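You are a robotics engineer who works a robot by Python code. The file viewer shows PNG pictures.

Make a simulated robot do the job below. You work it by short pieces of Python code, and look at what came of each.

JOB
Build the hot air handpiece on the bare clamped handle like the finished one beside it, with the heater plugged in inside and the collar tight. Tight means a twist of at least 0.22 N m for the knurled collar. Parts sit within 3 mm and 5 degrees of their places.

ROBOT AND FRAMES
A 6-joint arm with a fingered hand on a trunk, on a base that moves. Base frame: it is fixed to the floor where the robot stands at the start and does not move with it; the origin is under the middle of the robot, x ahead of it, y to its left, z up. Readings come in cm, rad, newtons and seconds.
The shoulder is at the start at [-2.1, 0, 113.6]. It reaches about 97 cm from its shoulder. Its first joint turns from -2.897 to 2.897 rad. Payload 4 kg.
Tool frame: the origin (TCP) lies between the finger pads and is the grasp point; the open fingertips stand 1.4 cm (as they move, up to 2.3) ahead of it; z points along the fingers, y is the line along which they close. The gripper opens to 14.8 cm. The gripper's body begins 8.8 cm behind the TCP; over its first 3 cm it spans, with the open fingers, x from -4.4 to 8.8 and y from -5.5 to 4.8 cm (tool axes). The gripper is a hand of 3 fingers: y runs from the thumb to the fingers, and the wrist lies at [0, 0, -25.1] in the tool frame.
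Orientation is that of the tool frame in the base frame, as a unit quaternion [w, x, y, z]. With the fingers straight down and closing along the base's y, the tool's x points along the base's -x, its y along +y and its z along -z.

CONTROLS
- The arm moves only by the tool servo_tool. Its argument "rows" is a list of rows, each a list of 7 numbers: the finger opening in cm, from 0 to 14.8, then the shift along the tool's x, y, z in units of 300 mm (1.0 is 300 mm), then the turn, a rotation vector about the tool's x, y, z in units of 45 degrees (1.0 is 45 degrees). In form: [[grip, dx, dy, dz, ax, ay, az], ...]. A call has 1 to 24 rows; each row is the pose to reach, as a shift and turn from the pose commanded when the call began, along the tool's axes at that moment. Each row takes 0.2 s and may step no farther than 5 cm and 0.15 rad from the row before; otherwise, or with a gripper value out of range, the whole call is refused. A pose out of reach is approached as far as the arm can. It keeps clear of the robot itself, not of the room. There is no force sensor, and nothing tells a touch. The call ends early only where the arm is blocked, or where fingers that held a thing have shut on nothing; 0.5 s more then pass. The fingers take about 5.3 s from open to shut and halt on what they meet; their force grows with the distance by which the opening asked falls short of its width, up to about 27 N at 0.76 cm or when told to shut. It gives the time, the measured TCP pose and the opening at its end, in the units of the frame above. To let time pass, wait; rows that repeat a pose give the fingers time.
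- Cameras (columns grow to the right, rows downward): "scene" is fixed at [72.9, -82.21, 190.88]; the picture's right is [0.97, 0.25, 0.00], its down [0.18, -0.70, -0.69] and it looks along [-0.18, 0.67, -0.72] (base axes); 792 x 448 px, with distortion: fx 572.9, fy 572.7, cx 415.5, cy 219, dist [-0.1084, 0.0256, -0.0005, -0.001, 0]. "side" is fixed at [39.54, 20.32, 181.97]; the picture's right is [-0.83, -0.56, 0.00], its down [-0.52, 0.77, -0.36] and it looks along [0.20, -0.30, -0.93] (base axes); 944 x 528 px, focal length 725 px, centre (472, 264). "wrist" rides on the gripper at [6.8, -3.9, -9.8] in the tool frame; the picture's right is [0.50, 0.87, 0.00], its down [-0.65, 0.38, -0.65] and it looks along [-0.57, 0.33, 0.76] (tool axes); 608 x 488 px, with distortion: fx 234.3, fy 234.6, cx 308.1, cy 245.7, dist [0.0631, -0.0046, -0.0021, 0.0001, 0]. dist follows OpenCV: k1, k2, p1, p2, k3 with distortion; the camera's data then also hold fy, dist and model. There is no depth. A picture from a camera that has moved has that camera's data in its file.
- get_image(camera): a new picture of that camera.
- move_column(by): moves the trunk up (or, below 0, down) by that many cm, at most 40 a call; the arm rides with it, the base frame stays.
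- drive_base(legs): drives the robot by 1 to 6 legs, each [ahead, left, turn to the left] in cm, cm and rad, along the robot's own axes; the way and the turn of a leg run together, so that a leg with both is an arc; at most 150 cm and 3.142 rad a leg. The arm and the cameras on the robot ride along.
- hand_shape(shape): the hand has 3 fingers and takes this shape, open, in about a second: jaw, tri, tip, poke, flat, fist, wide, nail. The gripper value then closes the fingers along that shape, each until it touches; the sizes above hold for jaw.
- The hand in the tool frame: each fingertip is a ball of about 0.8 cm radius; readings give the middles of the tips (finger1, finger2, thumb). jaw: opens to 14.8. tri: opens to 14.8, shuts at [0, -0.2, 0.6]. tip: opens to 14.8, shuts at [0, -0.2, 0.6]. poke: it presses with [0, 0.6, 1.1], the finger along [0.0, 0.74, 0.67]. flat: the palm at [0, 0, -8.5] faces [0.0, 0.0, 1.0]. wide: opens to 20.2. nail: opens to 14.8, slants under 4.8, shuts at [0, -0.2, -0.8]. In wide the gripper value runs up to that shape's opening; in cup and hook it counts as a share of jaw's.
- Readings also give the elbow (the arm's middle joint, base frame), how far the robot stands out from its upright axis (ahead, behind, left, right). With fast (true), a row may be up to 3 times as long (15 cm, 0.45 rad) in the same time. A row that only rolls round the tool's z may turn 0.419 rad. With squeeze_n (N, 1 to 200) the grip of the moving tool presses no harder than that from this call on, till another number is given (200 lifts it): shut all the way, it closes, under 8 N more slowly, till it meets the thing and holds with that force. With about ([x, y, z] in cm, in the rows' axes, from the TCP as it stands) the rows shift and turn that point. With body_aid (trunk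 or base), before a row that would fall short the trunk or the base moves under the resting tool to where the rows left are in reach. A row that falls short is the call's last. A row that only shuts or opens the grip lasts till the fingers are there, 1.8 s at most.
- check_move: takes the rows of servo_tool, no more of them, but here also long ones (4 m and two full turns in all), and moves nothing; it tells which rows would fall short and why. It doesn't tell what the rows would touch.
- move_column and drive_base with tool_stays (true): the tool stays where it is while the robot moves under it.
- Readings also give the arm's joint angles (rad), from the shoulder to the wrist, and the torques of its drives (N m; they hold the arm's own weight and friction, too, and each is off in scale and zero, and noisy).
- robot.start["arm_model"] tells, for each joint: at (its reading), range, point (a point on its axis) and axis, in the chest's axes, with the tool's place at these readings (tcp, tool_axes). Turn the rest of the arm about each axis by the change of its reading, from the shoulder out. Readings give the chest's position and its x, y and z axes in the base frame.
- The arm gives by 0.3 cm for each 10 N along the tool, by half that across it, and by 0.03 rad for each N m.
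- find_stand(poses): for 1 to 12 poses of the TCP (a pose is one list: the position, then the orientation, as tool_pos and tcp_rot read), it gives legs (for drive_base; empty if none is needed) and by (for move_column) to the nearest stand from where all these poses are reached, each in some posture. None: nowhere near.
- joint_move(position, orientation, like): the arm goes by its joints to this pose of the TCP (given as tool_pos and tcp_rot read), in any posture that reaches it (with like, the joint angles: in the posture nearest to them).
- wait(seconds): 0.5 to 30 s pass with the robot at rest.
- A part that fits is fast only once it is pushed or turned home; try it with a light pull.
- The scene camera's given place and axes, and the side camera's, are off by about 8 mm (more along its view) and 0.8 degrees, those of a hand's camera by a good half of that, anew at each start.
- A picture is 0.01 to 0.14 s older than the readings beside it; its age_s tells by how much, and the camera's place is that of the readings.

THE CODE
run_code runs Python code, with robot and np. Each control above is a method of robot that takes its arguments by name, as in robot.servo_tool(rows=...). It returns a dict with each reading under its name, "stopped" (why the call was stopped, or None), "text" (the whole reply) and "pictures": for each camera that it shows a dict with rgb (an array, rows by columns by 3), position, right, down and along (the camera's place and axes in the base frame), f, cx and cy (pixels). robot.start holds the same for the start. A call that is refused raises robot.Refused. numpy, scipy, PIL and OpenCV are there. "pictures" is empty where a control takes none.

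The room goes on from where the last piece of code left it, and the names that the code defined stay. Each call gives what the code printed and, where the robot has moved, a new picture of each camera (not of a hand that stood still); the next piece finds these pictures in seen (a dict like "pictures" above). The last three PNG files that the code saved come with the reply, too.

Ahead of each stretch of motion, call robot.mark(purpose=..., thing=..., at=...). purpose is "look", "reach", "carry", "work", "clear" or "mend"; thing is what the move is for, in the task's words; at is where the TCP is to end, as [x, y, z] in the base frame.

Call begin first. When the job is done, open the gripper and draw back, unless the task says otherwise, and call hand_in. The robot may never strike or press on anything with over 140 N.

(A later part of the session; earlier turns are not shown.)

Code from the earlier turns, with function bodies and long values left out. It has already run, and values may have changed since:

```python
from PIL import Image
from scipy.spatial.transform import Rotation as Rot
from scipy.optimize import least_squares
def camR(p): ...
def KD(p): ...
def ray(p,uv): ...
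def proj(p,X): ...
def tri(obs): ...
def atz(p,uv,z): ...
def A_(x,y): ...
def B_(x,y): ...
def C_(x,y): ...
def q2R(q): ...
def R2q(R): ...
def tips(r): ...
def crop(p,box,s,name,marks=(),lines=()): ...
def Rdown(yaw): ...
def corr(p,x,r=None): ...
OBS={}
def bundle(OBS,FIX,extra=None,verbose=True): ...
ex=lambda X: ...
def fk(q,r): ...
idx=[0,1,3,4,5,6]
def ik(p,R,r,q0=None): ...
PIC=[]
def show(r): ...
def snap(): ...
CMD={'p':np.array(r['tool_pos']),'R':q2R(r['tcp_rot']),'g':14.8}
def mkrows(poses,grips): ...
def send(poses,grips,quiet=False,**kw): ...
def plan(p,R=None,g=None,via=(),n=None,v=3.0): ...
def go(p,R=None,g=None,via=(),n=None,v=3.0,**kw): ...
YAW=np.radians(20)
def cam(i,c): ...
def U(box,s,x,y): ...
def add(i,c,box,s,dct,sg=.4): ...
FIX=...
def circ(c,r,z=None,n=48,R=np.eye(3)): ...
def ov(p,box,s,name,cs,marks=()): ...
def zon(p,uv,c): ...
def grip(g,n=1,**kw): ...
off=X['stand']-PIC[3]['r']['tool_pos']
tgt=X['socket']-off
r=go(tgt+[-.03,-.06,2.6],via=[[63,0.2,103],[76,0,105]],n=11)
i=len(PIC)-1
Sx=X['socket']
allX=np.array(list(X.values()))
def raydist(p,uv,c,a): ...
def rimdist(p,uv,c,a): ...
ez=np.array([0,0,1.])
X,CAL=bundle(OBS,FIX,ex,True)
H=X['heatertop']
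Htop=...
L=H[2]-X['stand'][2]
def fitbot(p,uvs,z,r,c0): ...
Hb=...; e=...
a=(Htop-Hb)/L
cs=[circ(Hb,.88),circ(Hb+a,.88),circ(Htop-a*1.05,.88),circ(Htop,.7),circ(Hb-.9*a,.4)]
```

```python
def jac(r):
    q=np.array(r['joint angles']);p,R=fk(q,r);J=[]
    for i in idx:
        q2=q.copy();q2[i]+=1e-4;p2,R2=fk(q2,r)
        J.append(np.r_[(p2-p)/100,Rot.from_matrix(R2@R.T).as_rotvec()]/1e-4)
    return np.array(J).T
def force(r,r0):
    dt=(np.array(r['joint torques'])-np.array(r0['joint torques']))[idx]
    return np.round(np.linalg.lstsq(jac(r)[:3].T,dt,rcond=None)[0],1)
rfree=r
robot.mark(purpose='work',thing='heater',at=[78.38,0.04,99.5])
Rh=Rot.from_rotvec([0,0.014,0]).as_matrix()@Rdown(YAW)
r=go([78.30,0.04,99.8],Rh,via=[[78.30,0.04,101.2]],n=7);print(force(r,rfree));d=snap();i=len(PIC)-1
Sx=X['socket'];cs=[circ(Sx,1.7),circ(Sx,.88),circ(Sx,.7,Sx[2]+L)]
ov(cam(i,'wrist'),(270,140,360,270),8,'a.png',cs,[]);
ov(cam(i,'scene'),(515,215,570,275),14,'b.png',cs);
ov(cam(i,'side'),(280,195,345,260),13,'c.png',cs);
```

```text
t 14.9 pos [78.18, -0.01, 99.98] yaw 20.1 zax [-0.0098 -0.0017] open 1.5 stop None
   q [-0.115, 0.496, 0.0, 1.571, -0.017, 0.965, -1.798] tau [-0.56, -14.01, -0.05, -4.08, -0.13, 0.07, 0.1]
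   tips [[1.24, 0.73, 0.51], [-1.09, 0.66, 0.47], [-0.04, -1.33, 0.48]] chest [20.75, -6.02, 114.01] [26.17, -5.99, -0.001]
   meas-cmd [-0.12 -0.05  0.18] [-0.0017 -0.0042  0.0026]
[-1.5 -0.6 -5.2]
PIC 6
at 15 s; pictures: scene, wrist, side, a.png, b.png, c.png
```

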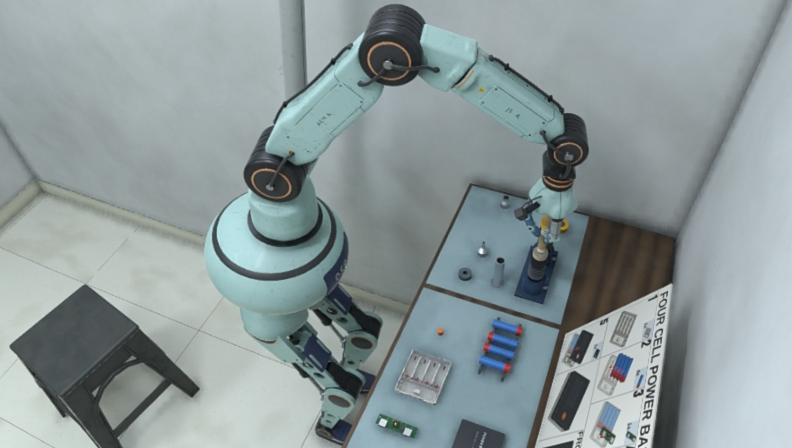

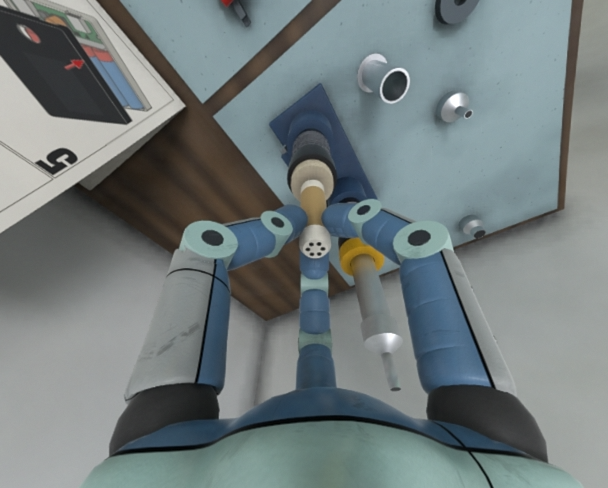

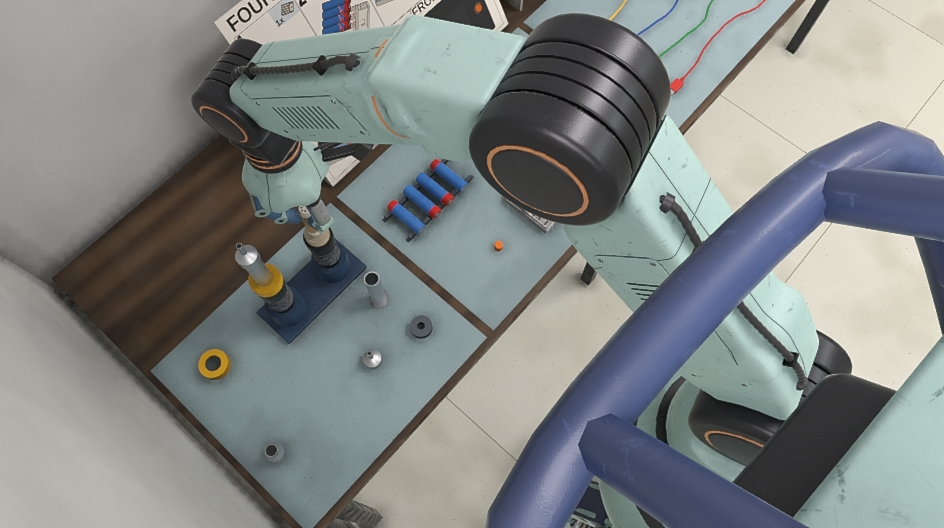

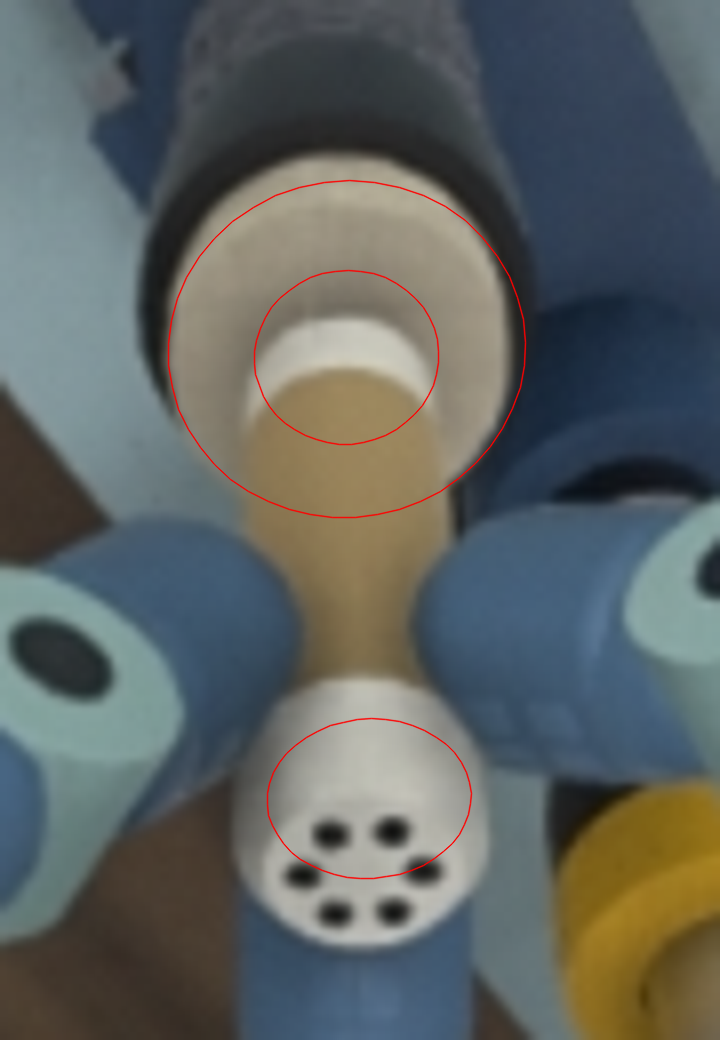

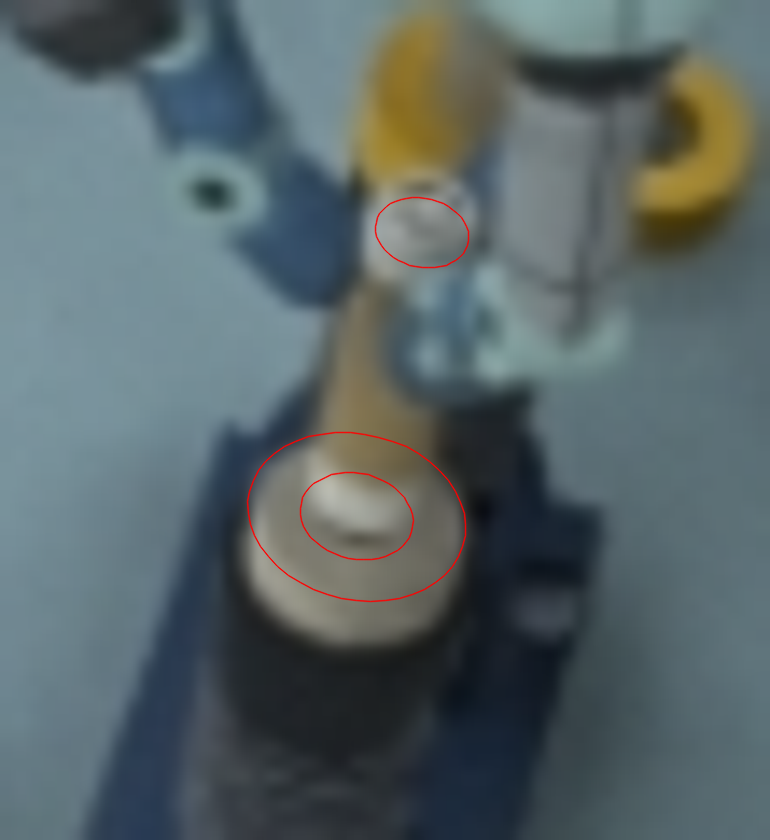

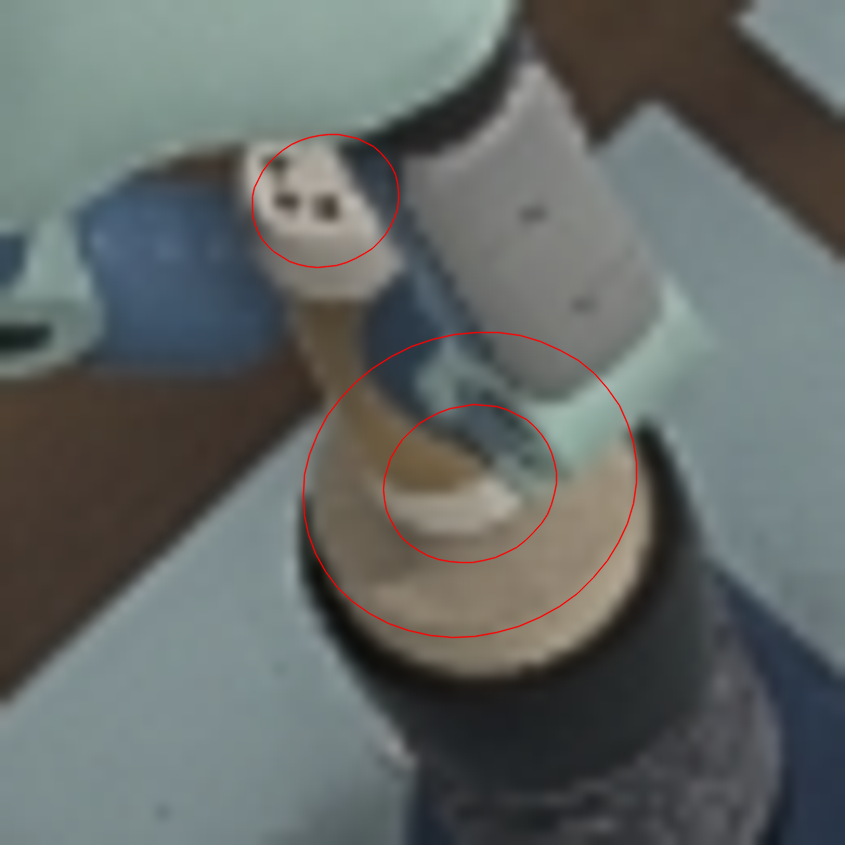

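```python
o=[(cam(6,'wrist'),U((270,140),8,362.5,873)),(cam(6,'side'),U((280,195),13,312,171)),(cam(6,'scene'),U((515,215),14,428,207))]
print(tri(o),tri(o[1:]),Sx+[0,0,L])
Ht=tri(o)[0]
print(fitbot(cam(6,'wrist'),[U((250,120),7,*a) for a in [(433,410),(375,434),(492,434),(352,480),(516,480)]],Ht[2]-L,.88,Ht))
dz=Ht[2]-L-Sx[2]
cs=[circ(Sx,.88,Sx[2]+dz),circ(Sx,.88,Sx[2]+dz+1),circ(Sx,.7,Sx[2]+L+dz),circ(Sx,1.55)]
ov(cam(6,'scene'),(515,215,570,275),14,'b.png',cs);
ov(cam(6,'side'),(280,195,345,260),13,'c.png',cs);
ov(cam(6,'wrist'),(200,40,500,400),3,'a.png',cs,list(X.values()));
```

```text
(array([ 78.44593898,   0.20733561, 101.18853838]), [array([ 0.6, -1.3]), array([-0.2, -0.2]), array([ 0.1, -0.2])]) (array([ 78.42649011,   0.20495591, 101.1386529 ]), [array([0., 0.]), array([ 0., -0.])]) [ 78.41900185   0.22561925 100.54346578]
(array([78.56335642,  0.22018732, 94.48304822]), array([ 0.00872389,  0.00038114, -0.01135724, -0.00710755,  0.00124122]))
at 15 s; pictures: b.png, c.png, a.png
```

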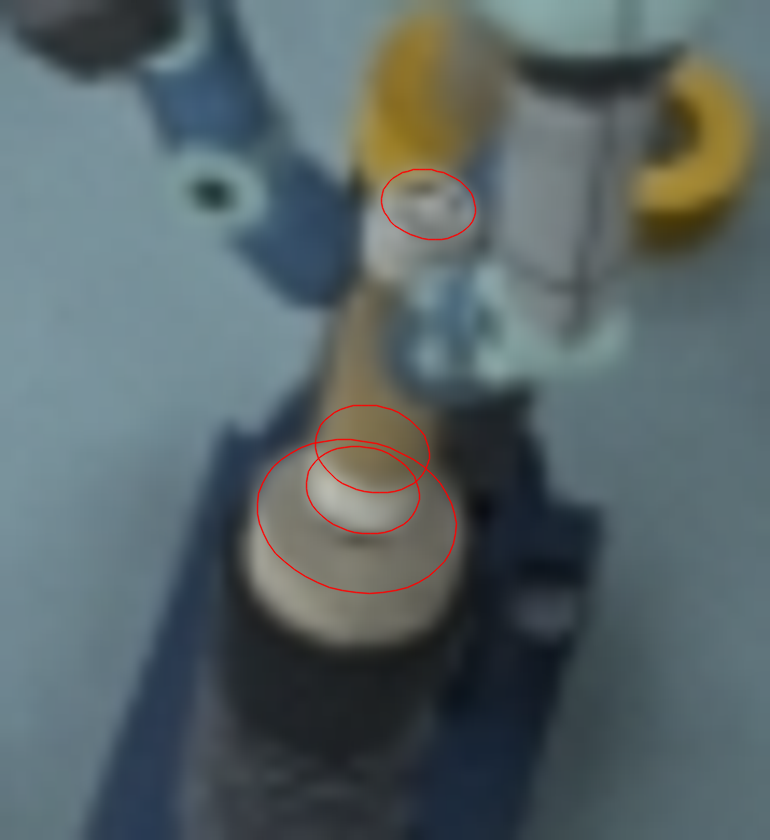

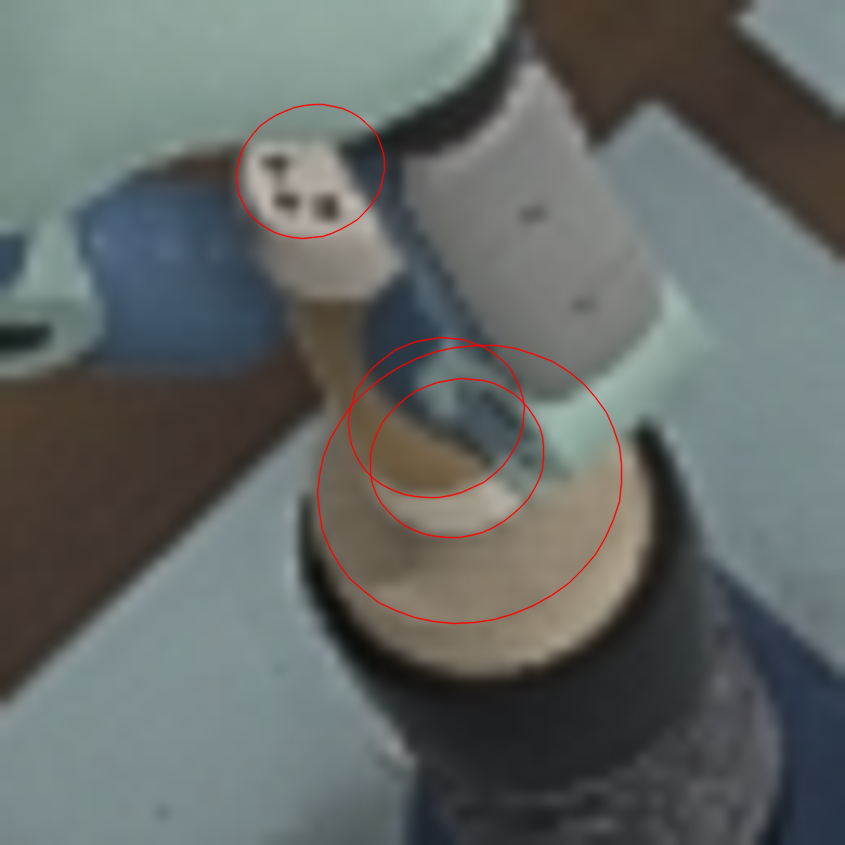

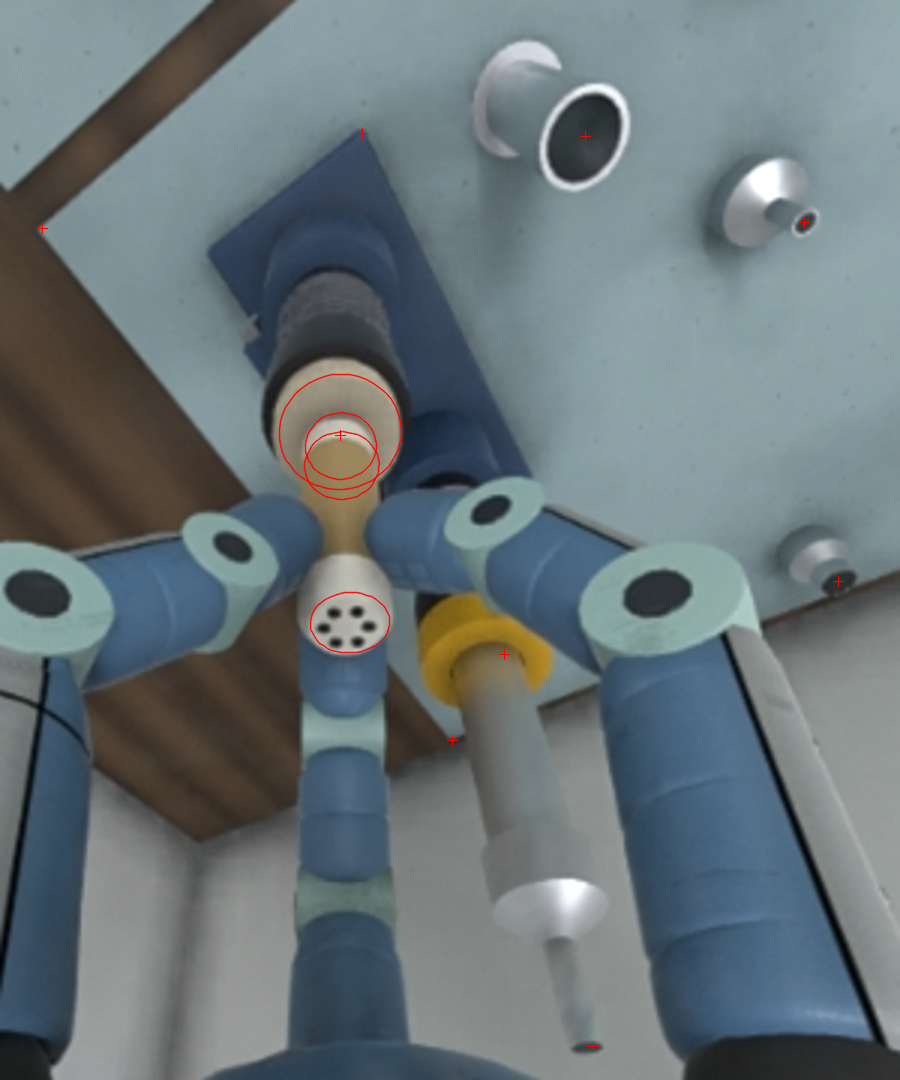

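```python
r=go([78.30,0.04,99.25],n=4);print(force(r,rfree));d=snap();i=len(PIC)-1
cs=[circ(Sx,1.6),circ(Sx,.88),circ(Sx,.7,Sx[2]+L)]
def three(i,cs):
    ov(cam(i,'wrist'),(270,140,360,270),8,'a.png',cs,[]);
    ov(cam(i,'scene'),(515,215,570,275),14,'b.png',cs);
    ov(cam(i,'side'),(280,195,345,260),13,'c.png',cs);
three(i,cs)
```

```text
t 15.9 pos [78.36, 0.16, 99.8] yaw 20.1 zax [-0.0098 -0.0017] open 1.51 stop None
   q [-0.115, 0.501, 0.0, 1.573, -0.017, 0.958, -1.796] tau [-0.31, -10.62, -0.15, -1.89, -0.01, -0.04, 0.1]
   tips [[1.24, 0.73, 0.51], [-1.08, 0.73, 0.4], [-0.04, -1.33, 0.48]] chest [20.71, -6.03, 114.01] [26.17, -5.99, -0.001]
   meas-cmd [0.06 0.12 0.55] [-0.0017 -0.0042  0.0026]
[ -1.9  -0.9 -11.4]
PIC 7
at 16 s; pictures: scene, wrist, side, a.png, b.png, c.png
```

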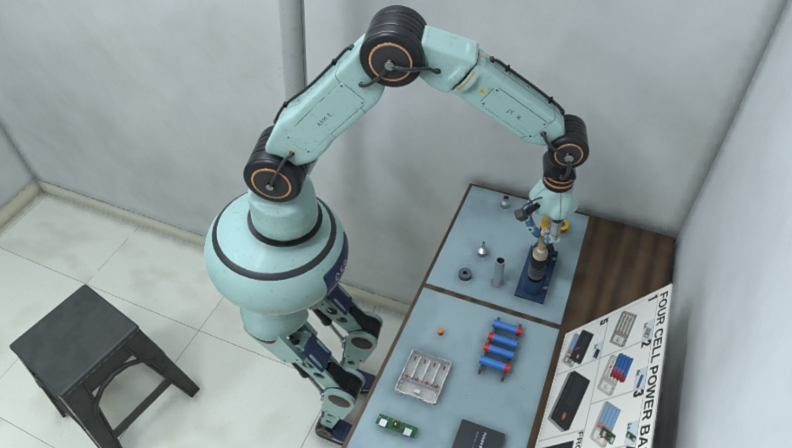

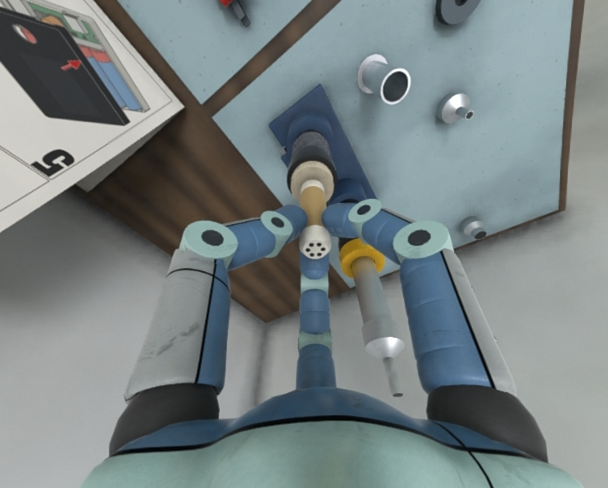

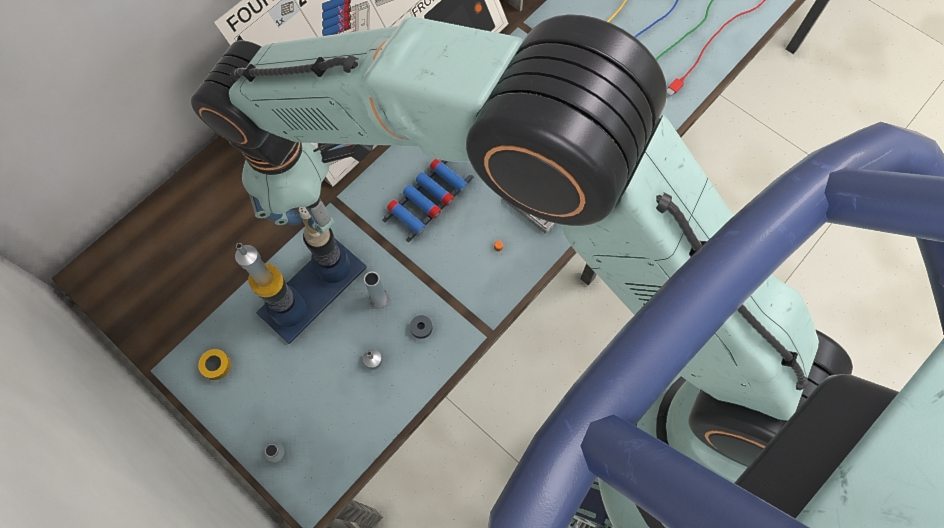

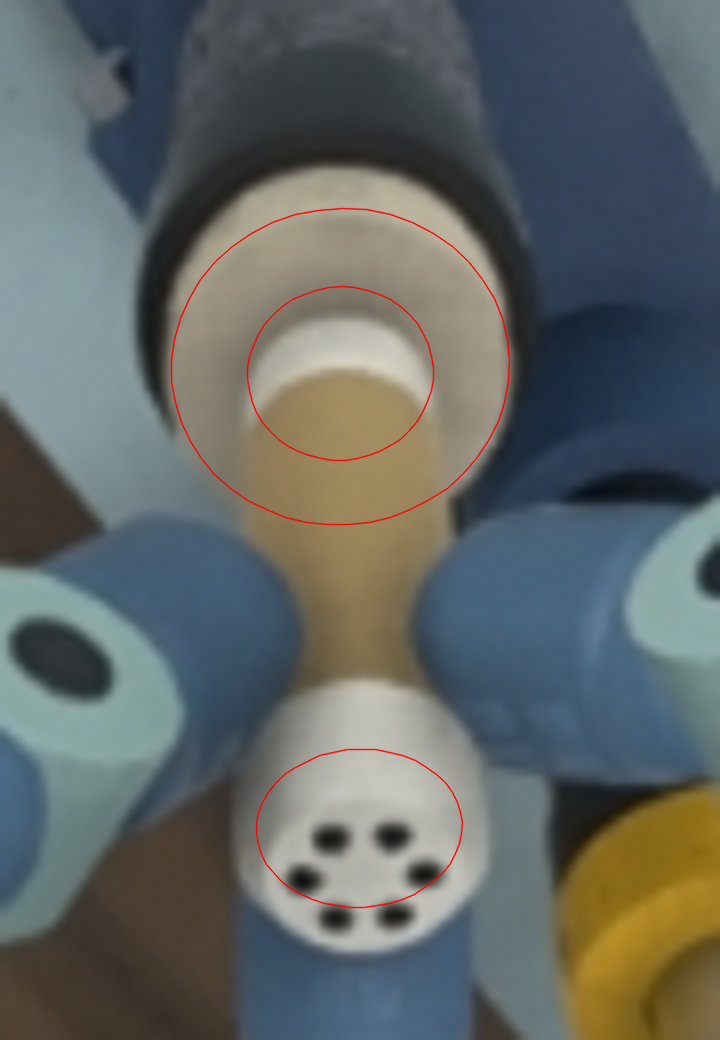

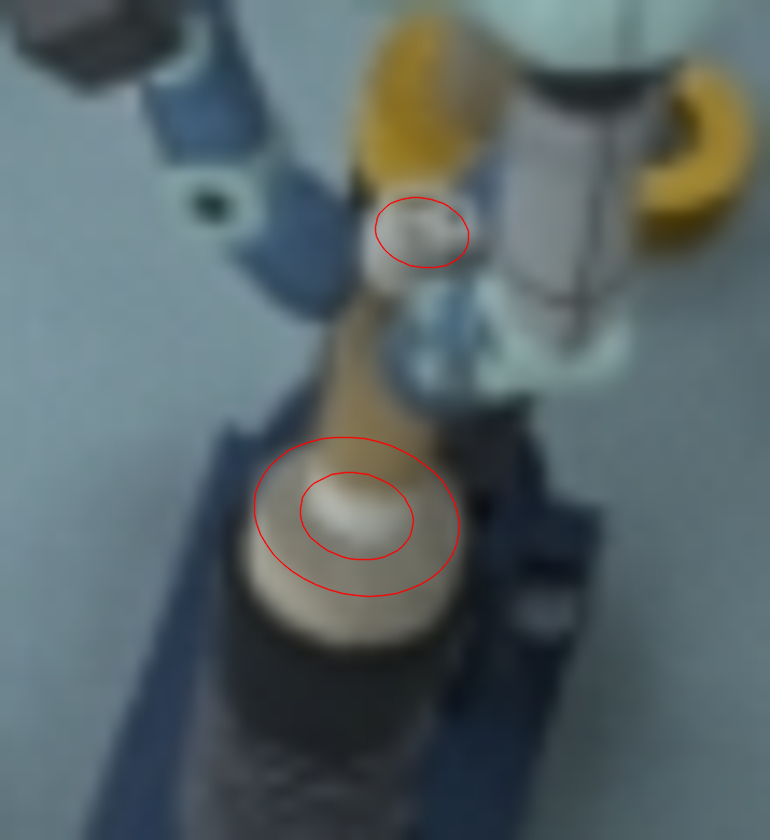

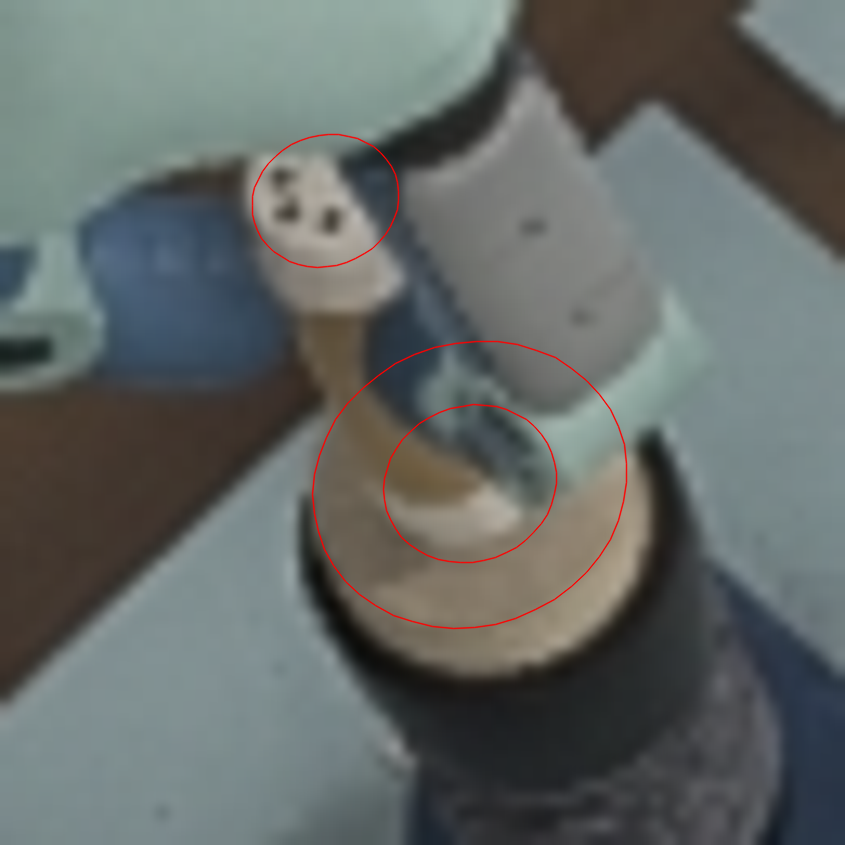

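```python
r=go([78.28,0.02,98.6],n=4);print(force(r,rfree));d=snap();i=len(PIC)-1
three(i,cs)
```

```text
t 17.0 pos [78.25, 0.11, 99.4] yaw 20.1 zax [-0.0075 -0.0034] open 1.56 stop None
   q [-0.115, 0.506, 0.0, 1.574, -0.019, 0.949, -1.796] tau [-0.18, -8.49, -0.21, -0.3, 0.03, 0.04, 0.08]
   tips [[1.24, 0.73, 0.51], [-1.08, 0.73, 0.4], [-0.04, -1.33, 0.48]] chest [20.7, -6.23, 114.07] [26.17, -5.99, -0.001]
   meas-cmd [-0.03  0.09  0.8 ] [-0.0033 -0.0065  0.0026]
[ -2.8  -1.2 -15.2]
PIC 8
at 17 s; pictures: scene, wrist, side, a.png, b.png, c.png
```

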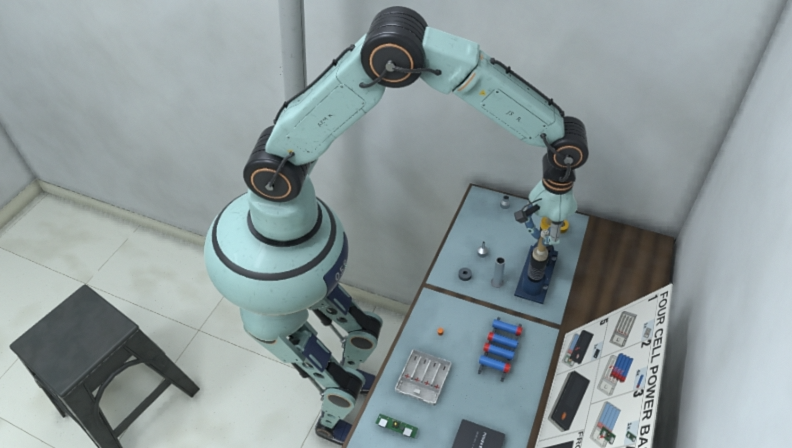

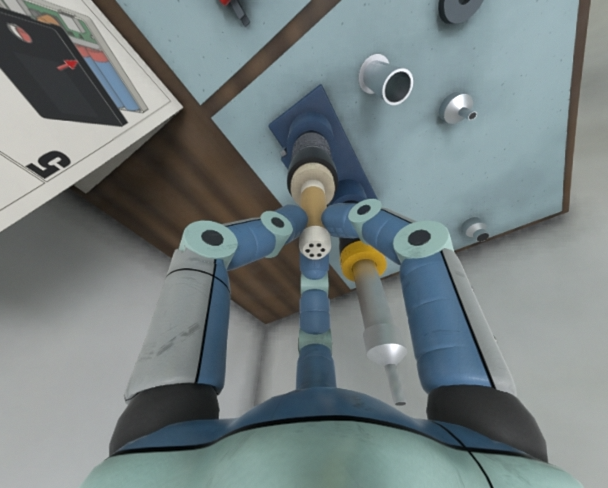

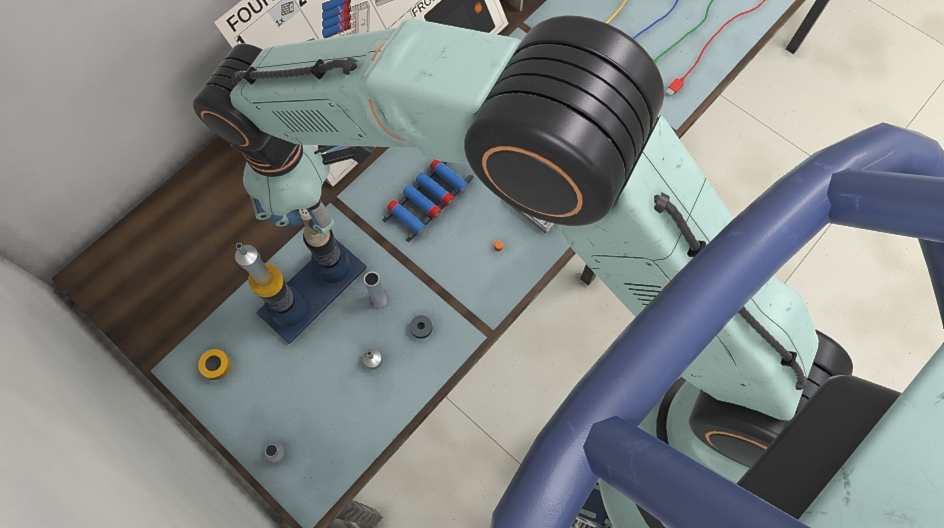

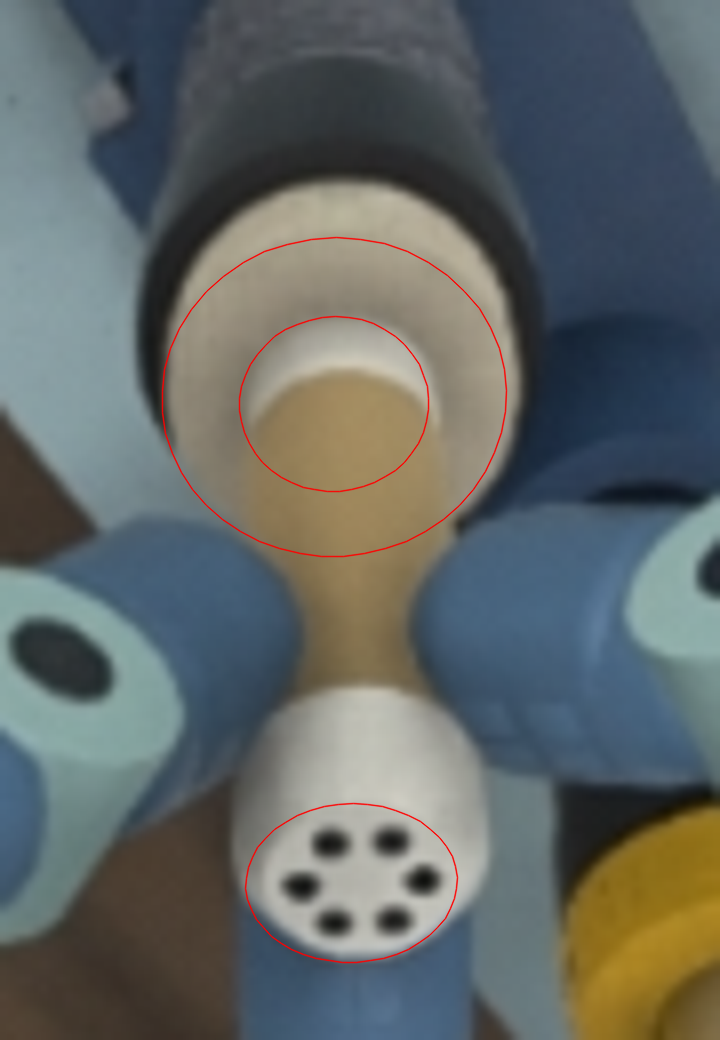

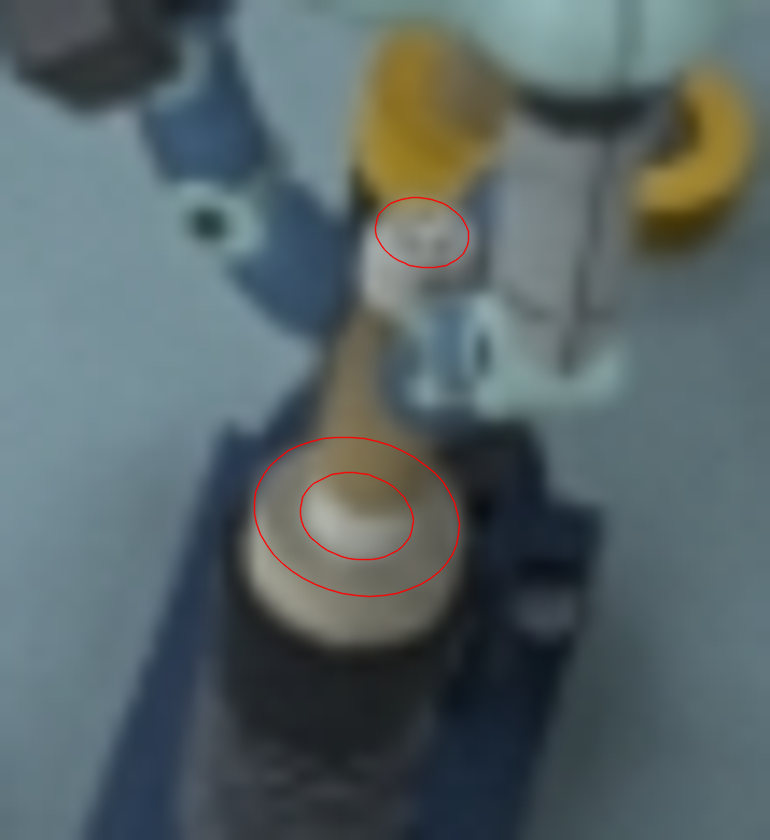

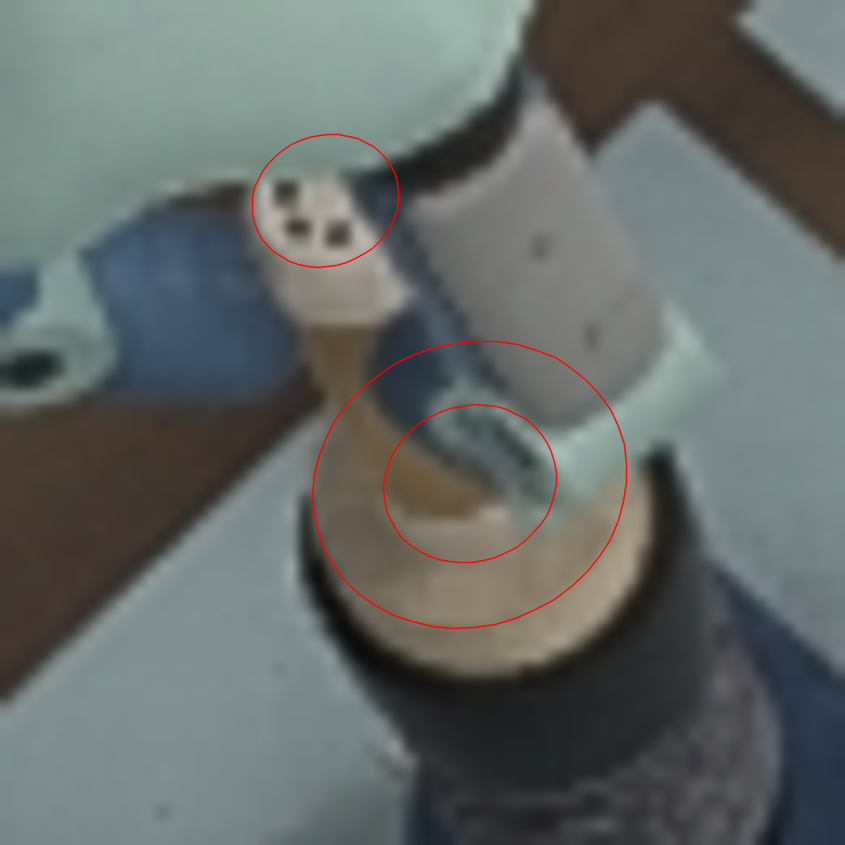

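```python
r=go([78.28,0.02,98.3],n=2);print(force(r,rfree));d=snap();ia=len(PIC)-1
r=go([78.30,0.06,99.72],n=5);print(force(r,rfree));d=snap();i=len(PIC)-1
Image.fromarray(np.hstack([ov(cam(j,'side'),(290,200,335,255),11,None,cs) for j in (8,ia,i)])).save('a.png')
Image.fromarray(np.hstack([ov(cam(j,'wrist'),(280,150,345,270),7,None,cs) for j in (8,ia,i)])).save('b.png')
```

```text
t 17.5 pos [78.25, 0.1, 99.35] yaw 20.0 zax [-0.0056 -0.003 ] open 1.58 stop None
   q [-0.115, 0.506, 0.0, 1.576, -0.019, 0.946, -1.796] tau [-0.36, -5.63, -0.02, 1.01, 0.02, -0.13, 0.11]
   tips [[1.22, 0.69, 0.41], [-1.08, 0.73, 0.4], [-0.04, -1.33, 0.48]] chest [20.69, -6.23, 114.07] [26.17, -5.99, -0.001]
   meas-cmd [-0.03  0.08  1.05] [-0.003  -0.0084  0.0006]
[ -2.1  -0.7 -20.5]
PIC 9
t 18.8 pos [78.28, -0.02, 99.63] yaw 20.0 zax [-0.0138 -0.0024] open 1.56 stop None
   q [-0.115, 0.503, 0.0, 1.574, -0.019, 0.958, -1.796] tau [-0.58, -19.89, -0.17, -8.22, 0.04, 0.13, 0.08]
   tips [[1.2, 0.7, 0.58], [-1.08, 0.73, 0.4], [-0.04, -1.33, 0.48]] chest [20.85, -5.96, 113.97] [26.17, -5.99, -0.001]
   meas-cmd [-0.02 -0.08 -0.09] [-0.0024 -0.0002  0.0006]
[ 0.  -0.5  5.4]
PIC 10
at 19 s; pictures: scene, wrist, side, a.png, b.png
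```

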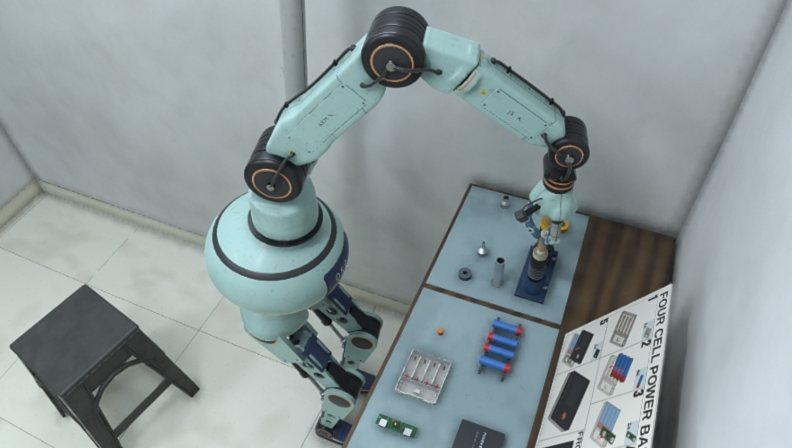

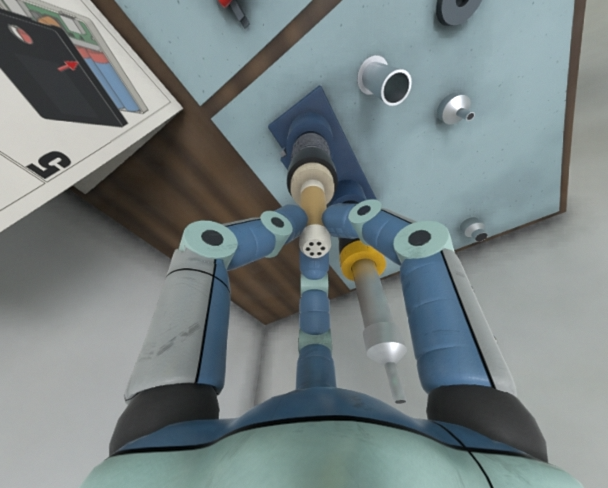

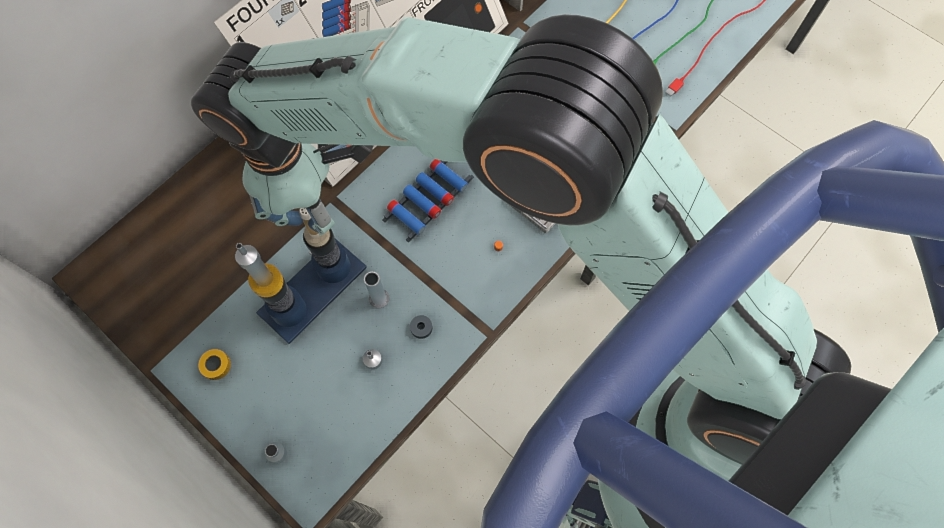

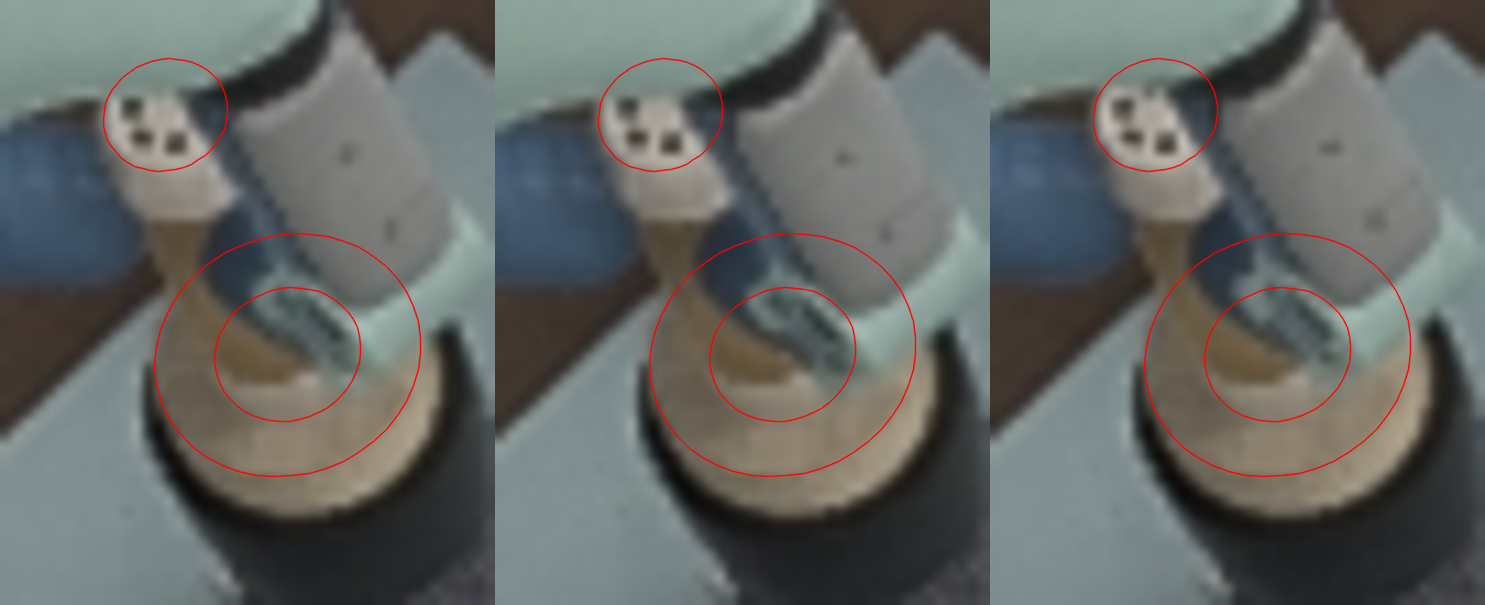

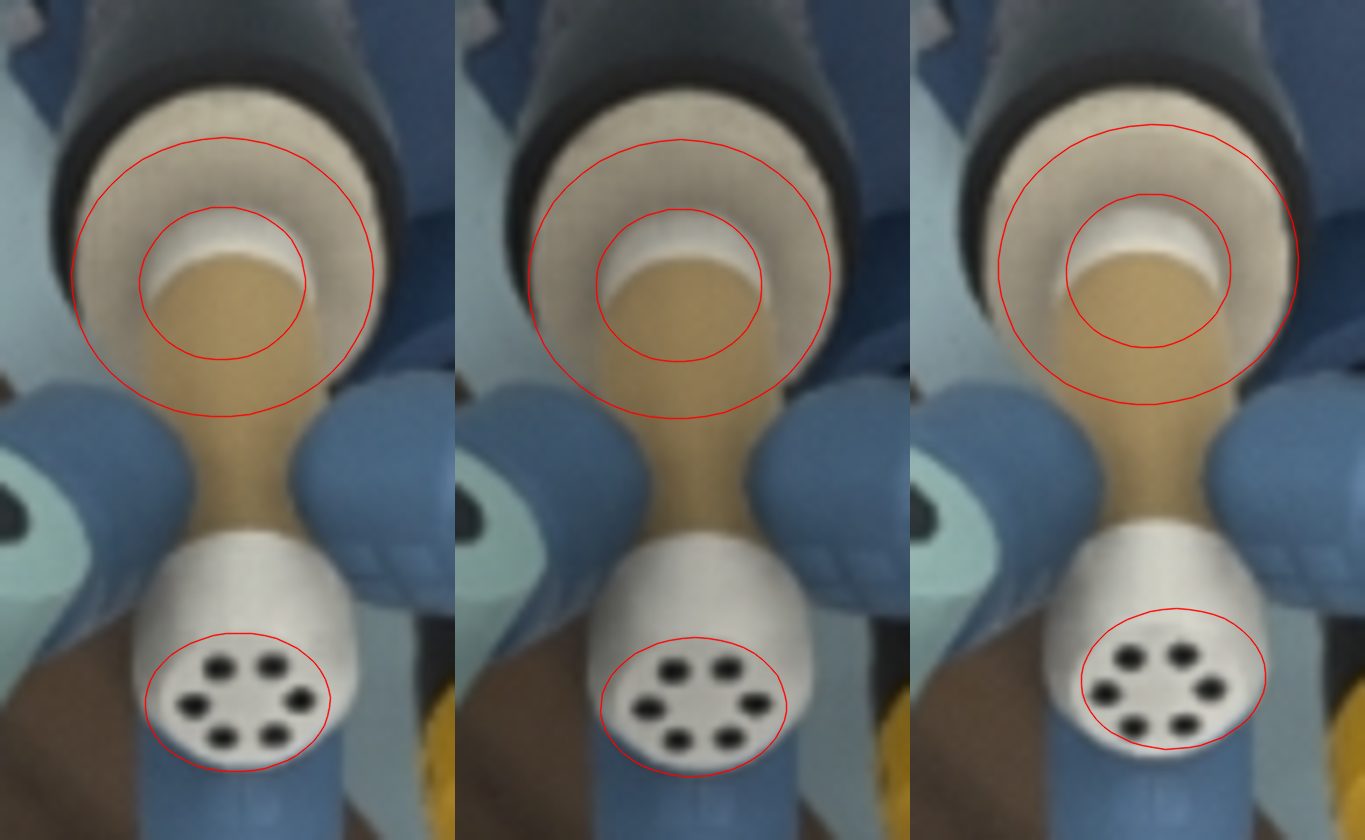

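```python
def intool(P,r): return q2R(r['tcp_rot']).T@(np.array(P)-r['tool_pos'])
for j in range(1,11): print(j,np.round(intool(PIC[j]['wrist']['position'],PIC[j]['r']),2),end=' ')
print()
robot.mark(purpose='clear',thing='heater',at=[78.3,0.06,103.5])
r=send([(np.array([78.30,0.06,99.55]),CMD['R'])]*1+[(np.array([78.30,0.06,99.55]),CMD['R'])],[3.6,3.6])
Bx=X['barreltop']
robot.mark(purpose='reach',thing='barrel',at=[70.08,0.0,87.7])
r=go([70.05,-0.03,91.5],Rdown(YAW),3.6,via=[[78.3,0.06,104.8],[70.05,0,104.8],[70.05,0,97]],n=13);d=snap();i=len(PIC)-1
ZT=X['matcorner'][2]
csb=[circ(Bx,1.1),circ(Bx,.92),circ(Bx,1.5,ZT+.1)]
ov(cam(i,'wrist'),(260,130,370,270),8,'a.png',csb,[]);
ov(cam(i,'scene'),(515,215,570,275),14,'b.png',cs);
ov(cam(i,'side'),(280,195,345,260),13,'c.png',cs);
```

```text
1 [ 6.9  -3.82 -9.78] 2 [ 6.84 -3.8  -9.81] 3 [ 6.83 -3.8  -9.82] 4 [ 6.93 -3.89 -9.76] 5 [ 6.95 -3.79 -9.88] 6 [  6.58  -3.83 -10.07] 7 [  6.96  -3.92 -10.01] 8 [ 6.89 -3.9  -9.91] 9 [ 6.87 -3.91 -9.92] 10 [ 6.69 -3.89 -9.86] 
t 19.8 pos [78.3, -0.03, 99.79] yaw 20.2 zax [-0.0118 -0.0021] open 3.82 stop None
   q [-0.115, 0.501, 0.0, 1.576, -0.019, 0.956, -1.798] tau [-0.44, -17.19, -0.12, -6.43, 0.03, 0.0, 0.08]
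   tips [[2.19, 1.3, 0.53], [-2.21, 1.33, 0.48], [-0.03, -2.6, 0.46]] chest [20.83, -5.96, 113.99] [26.17, -5.99, -0.001]
   meas-cmd [ 0.   -0.09  0.24] [-0.0021 -0.0022  0.003 ]
t 22.9 pos [69.96, -0.02, 91.52] yaw 20.0 zax [ 0.0023 -0.0016] open 3.57 stop None
   q [-0.133, 0.461, 0.0, 1.955, -0.03, 0.604, -1.766] tau [-0.14, -15.93, -0.05, -4.3, 0.05, -0.05, 0.05]
   tips [[2.19, 1.32, 0.57], [-2.31, 1.3, 0.6], [0.01, -2.56, 0.71]] chest [20.82, -5.96, 113.99] [26.17, -5.99, -0.001]
   meas-cmd [-0.09  0.01  0.02] [-0.0016 -0.0023  0.0006]
PIC 11
at 23 s; pictures: scene, wrist, side, a.png, b.png, c.png
```

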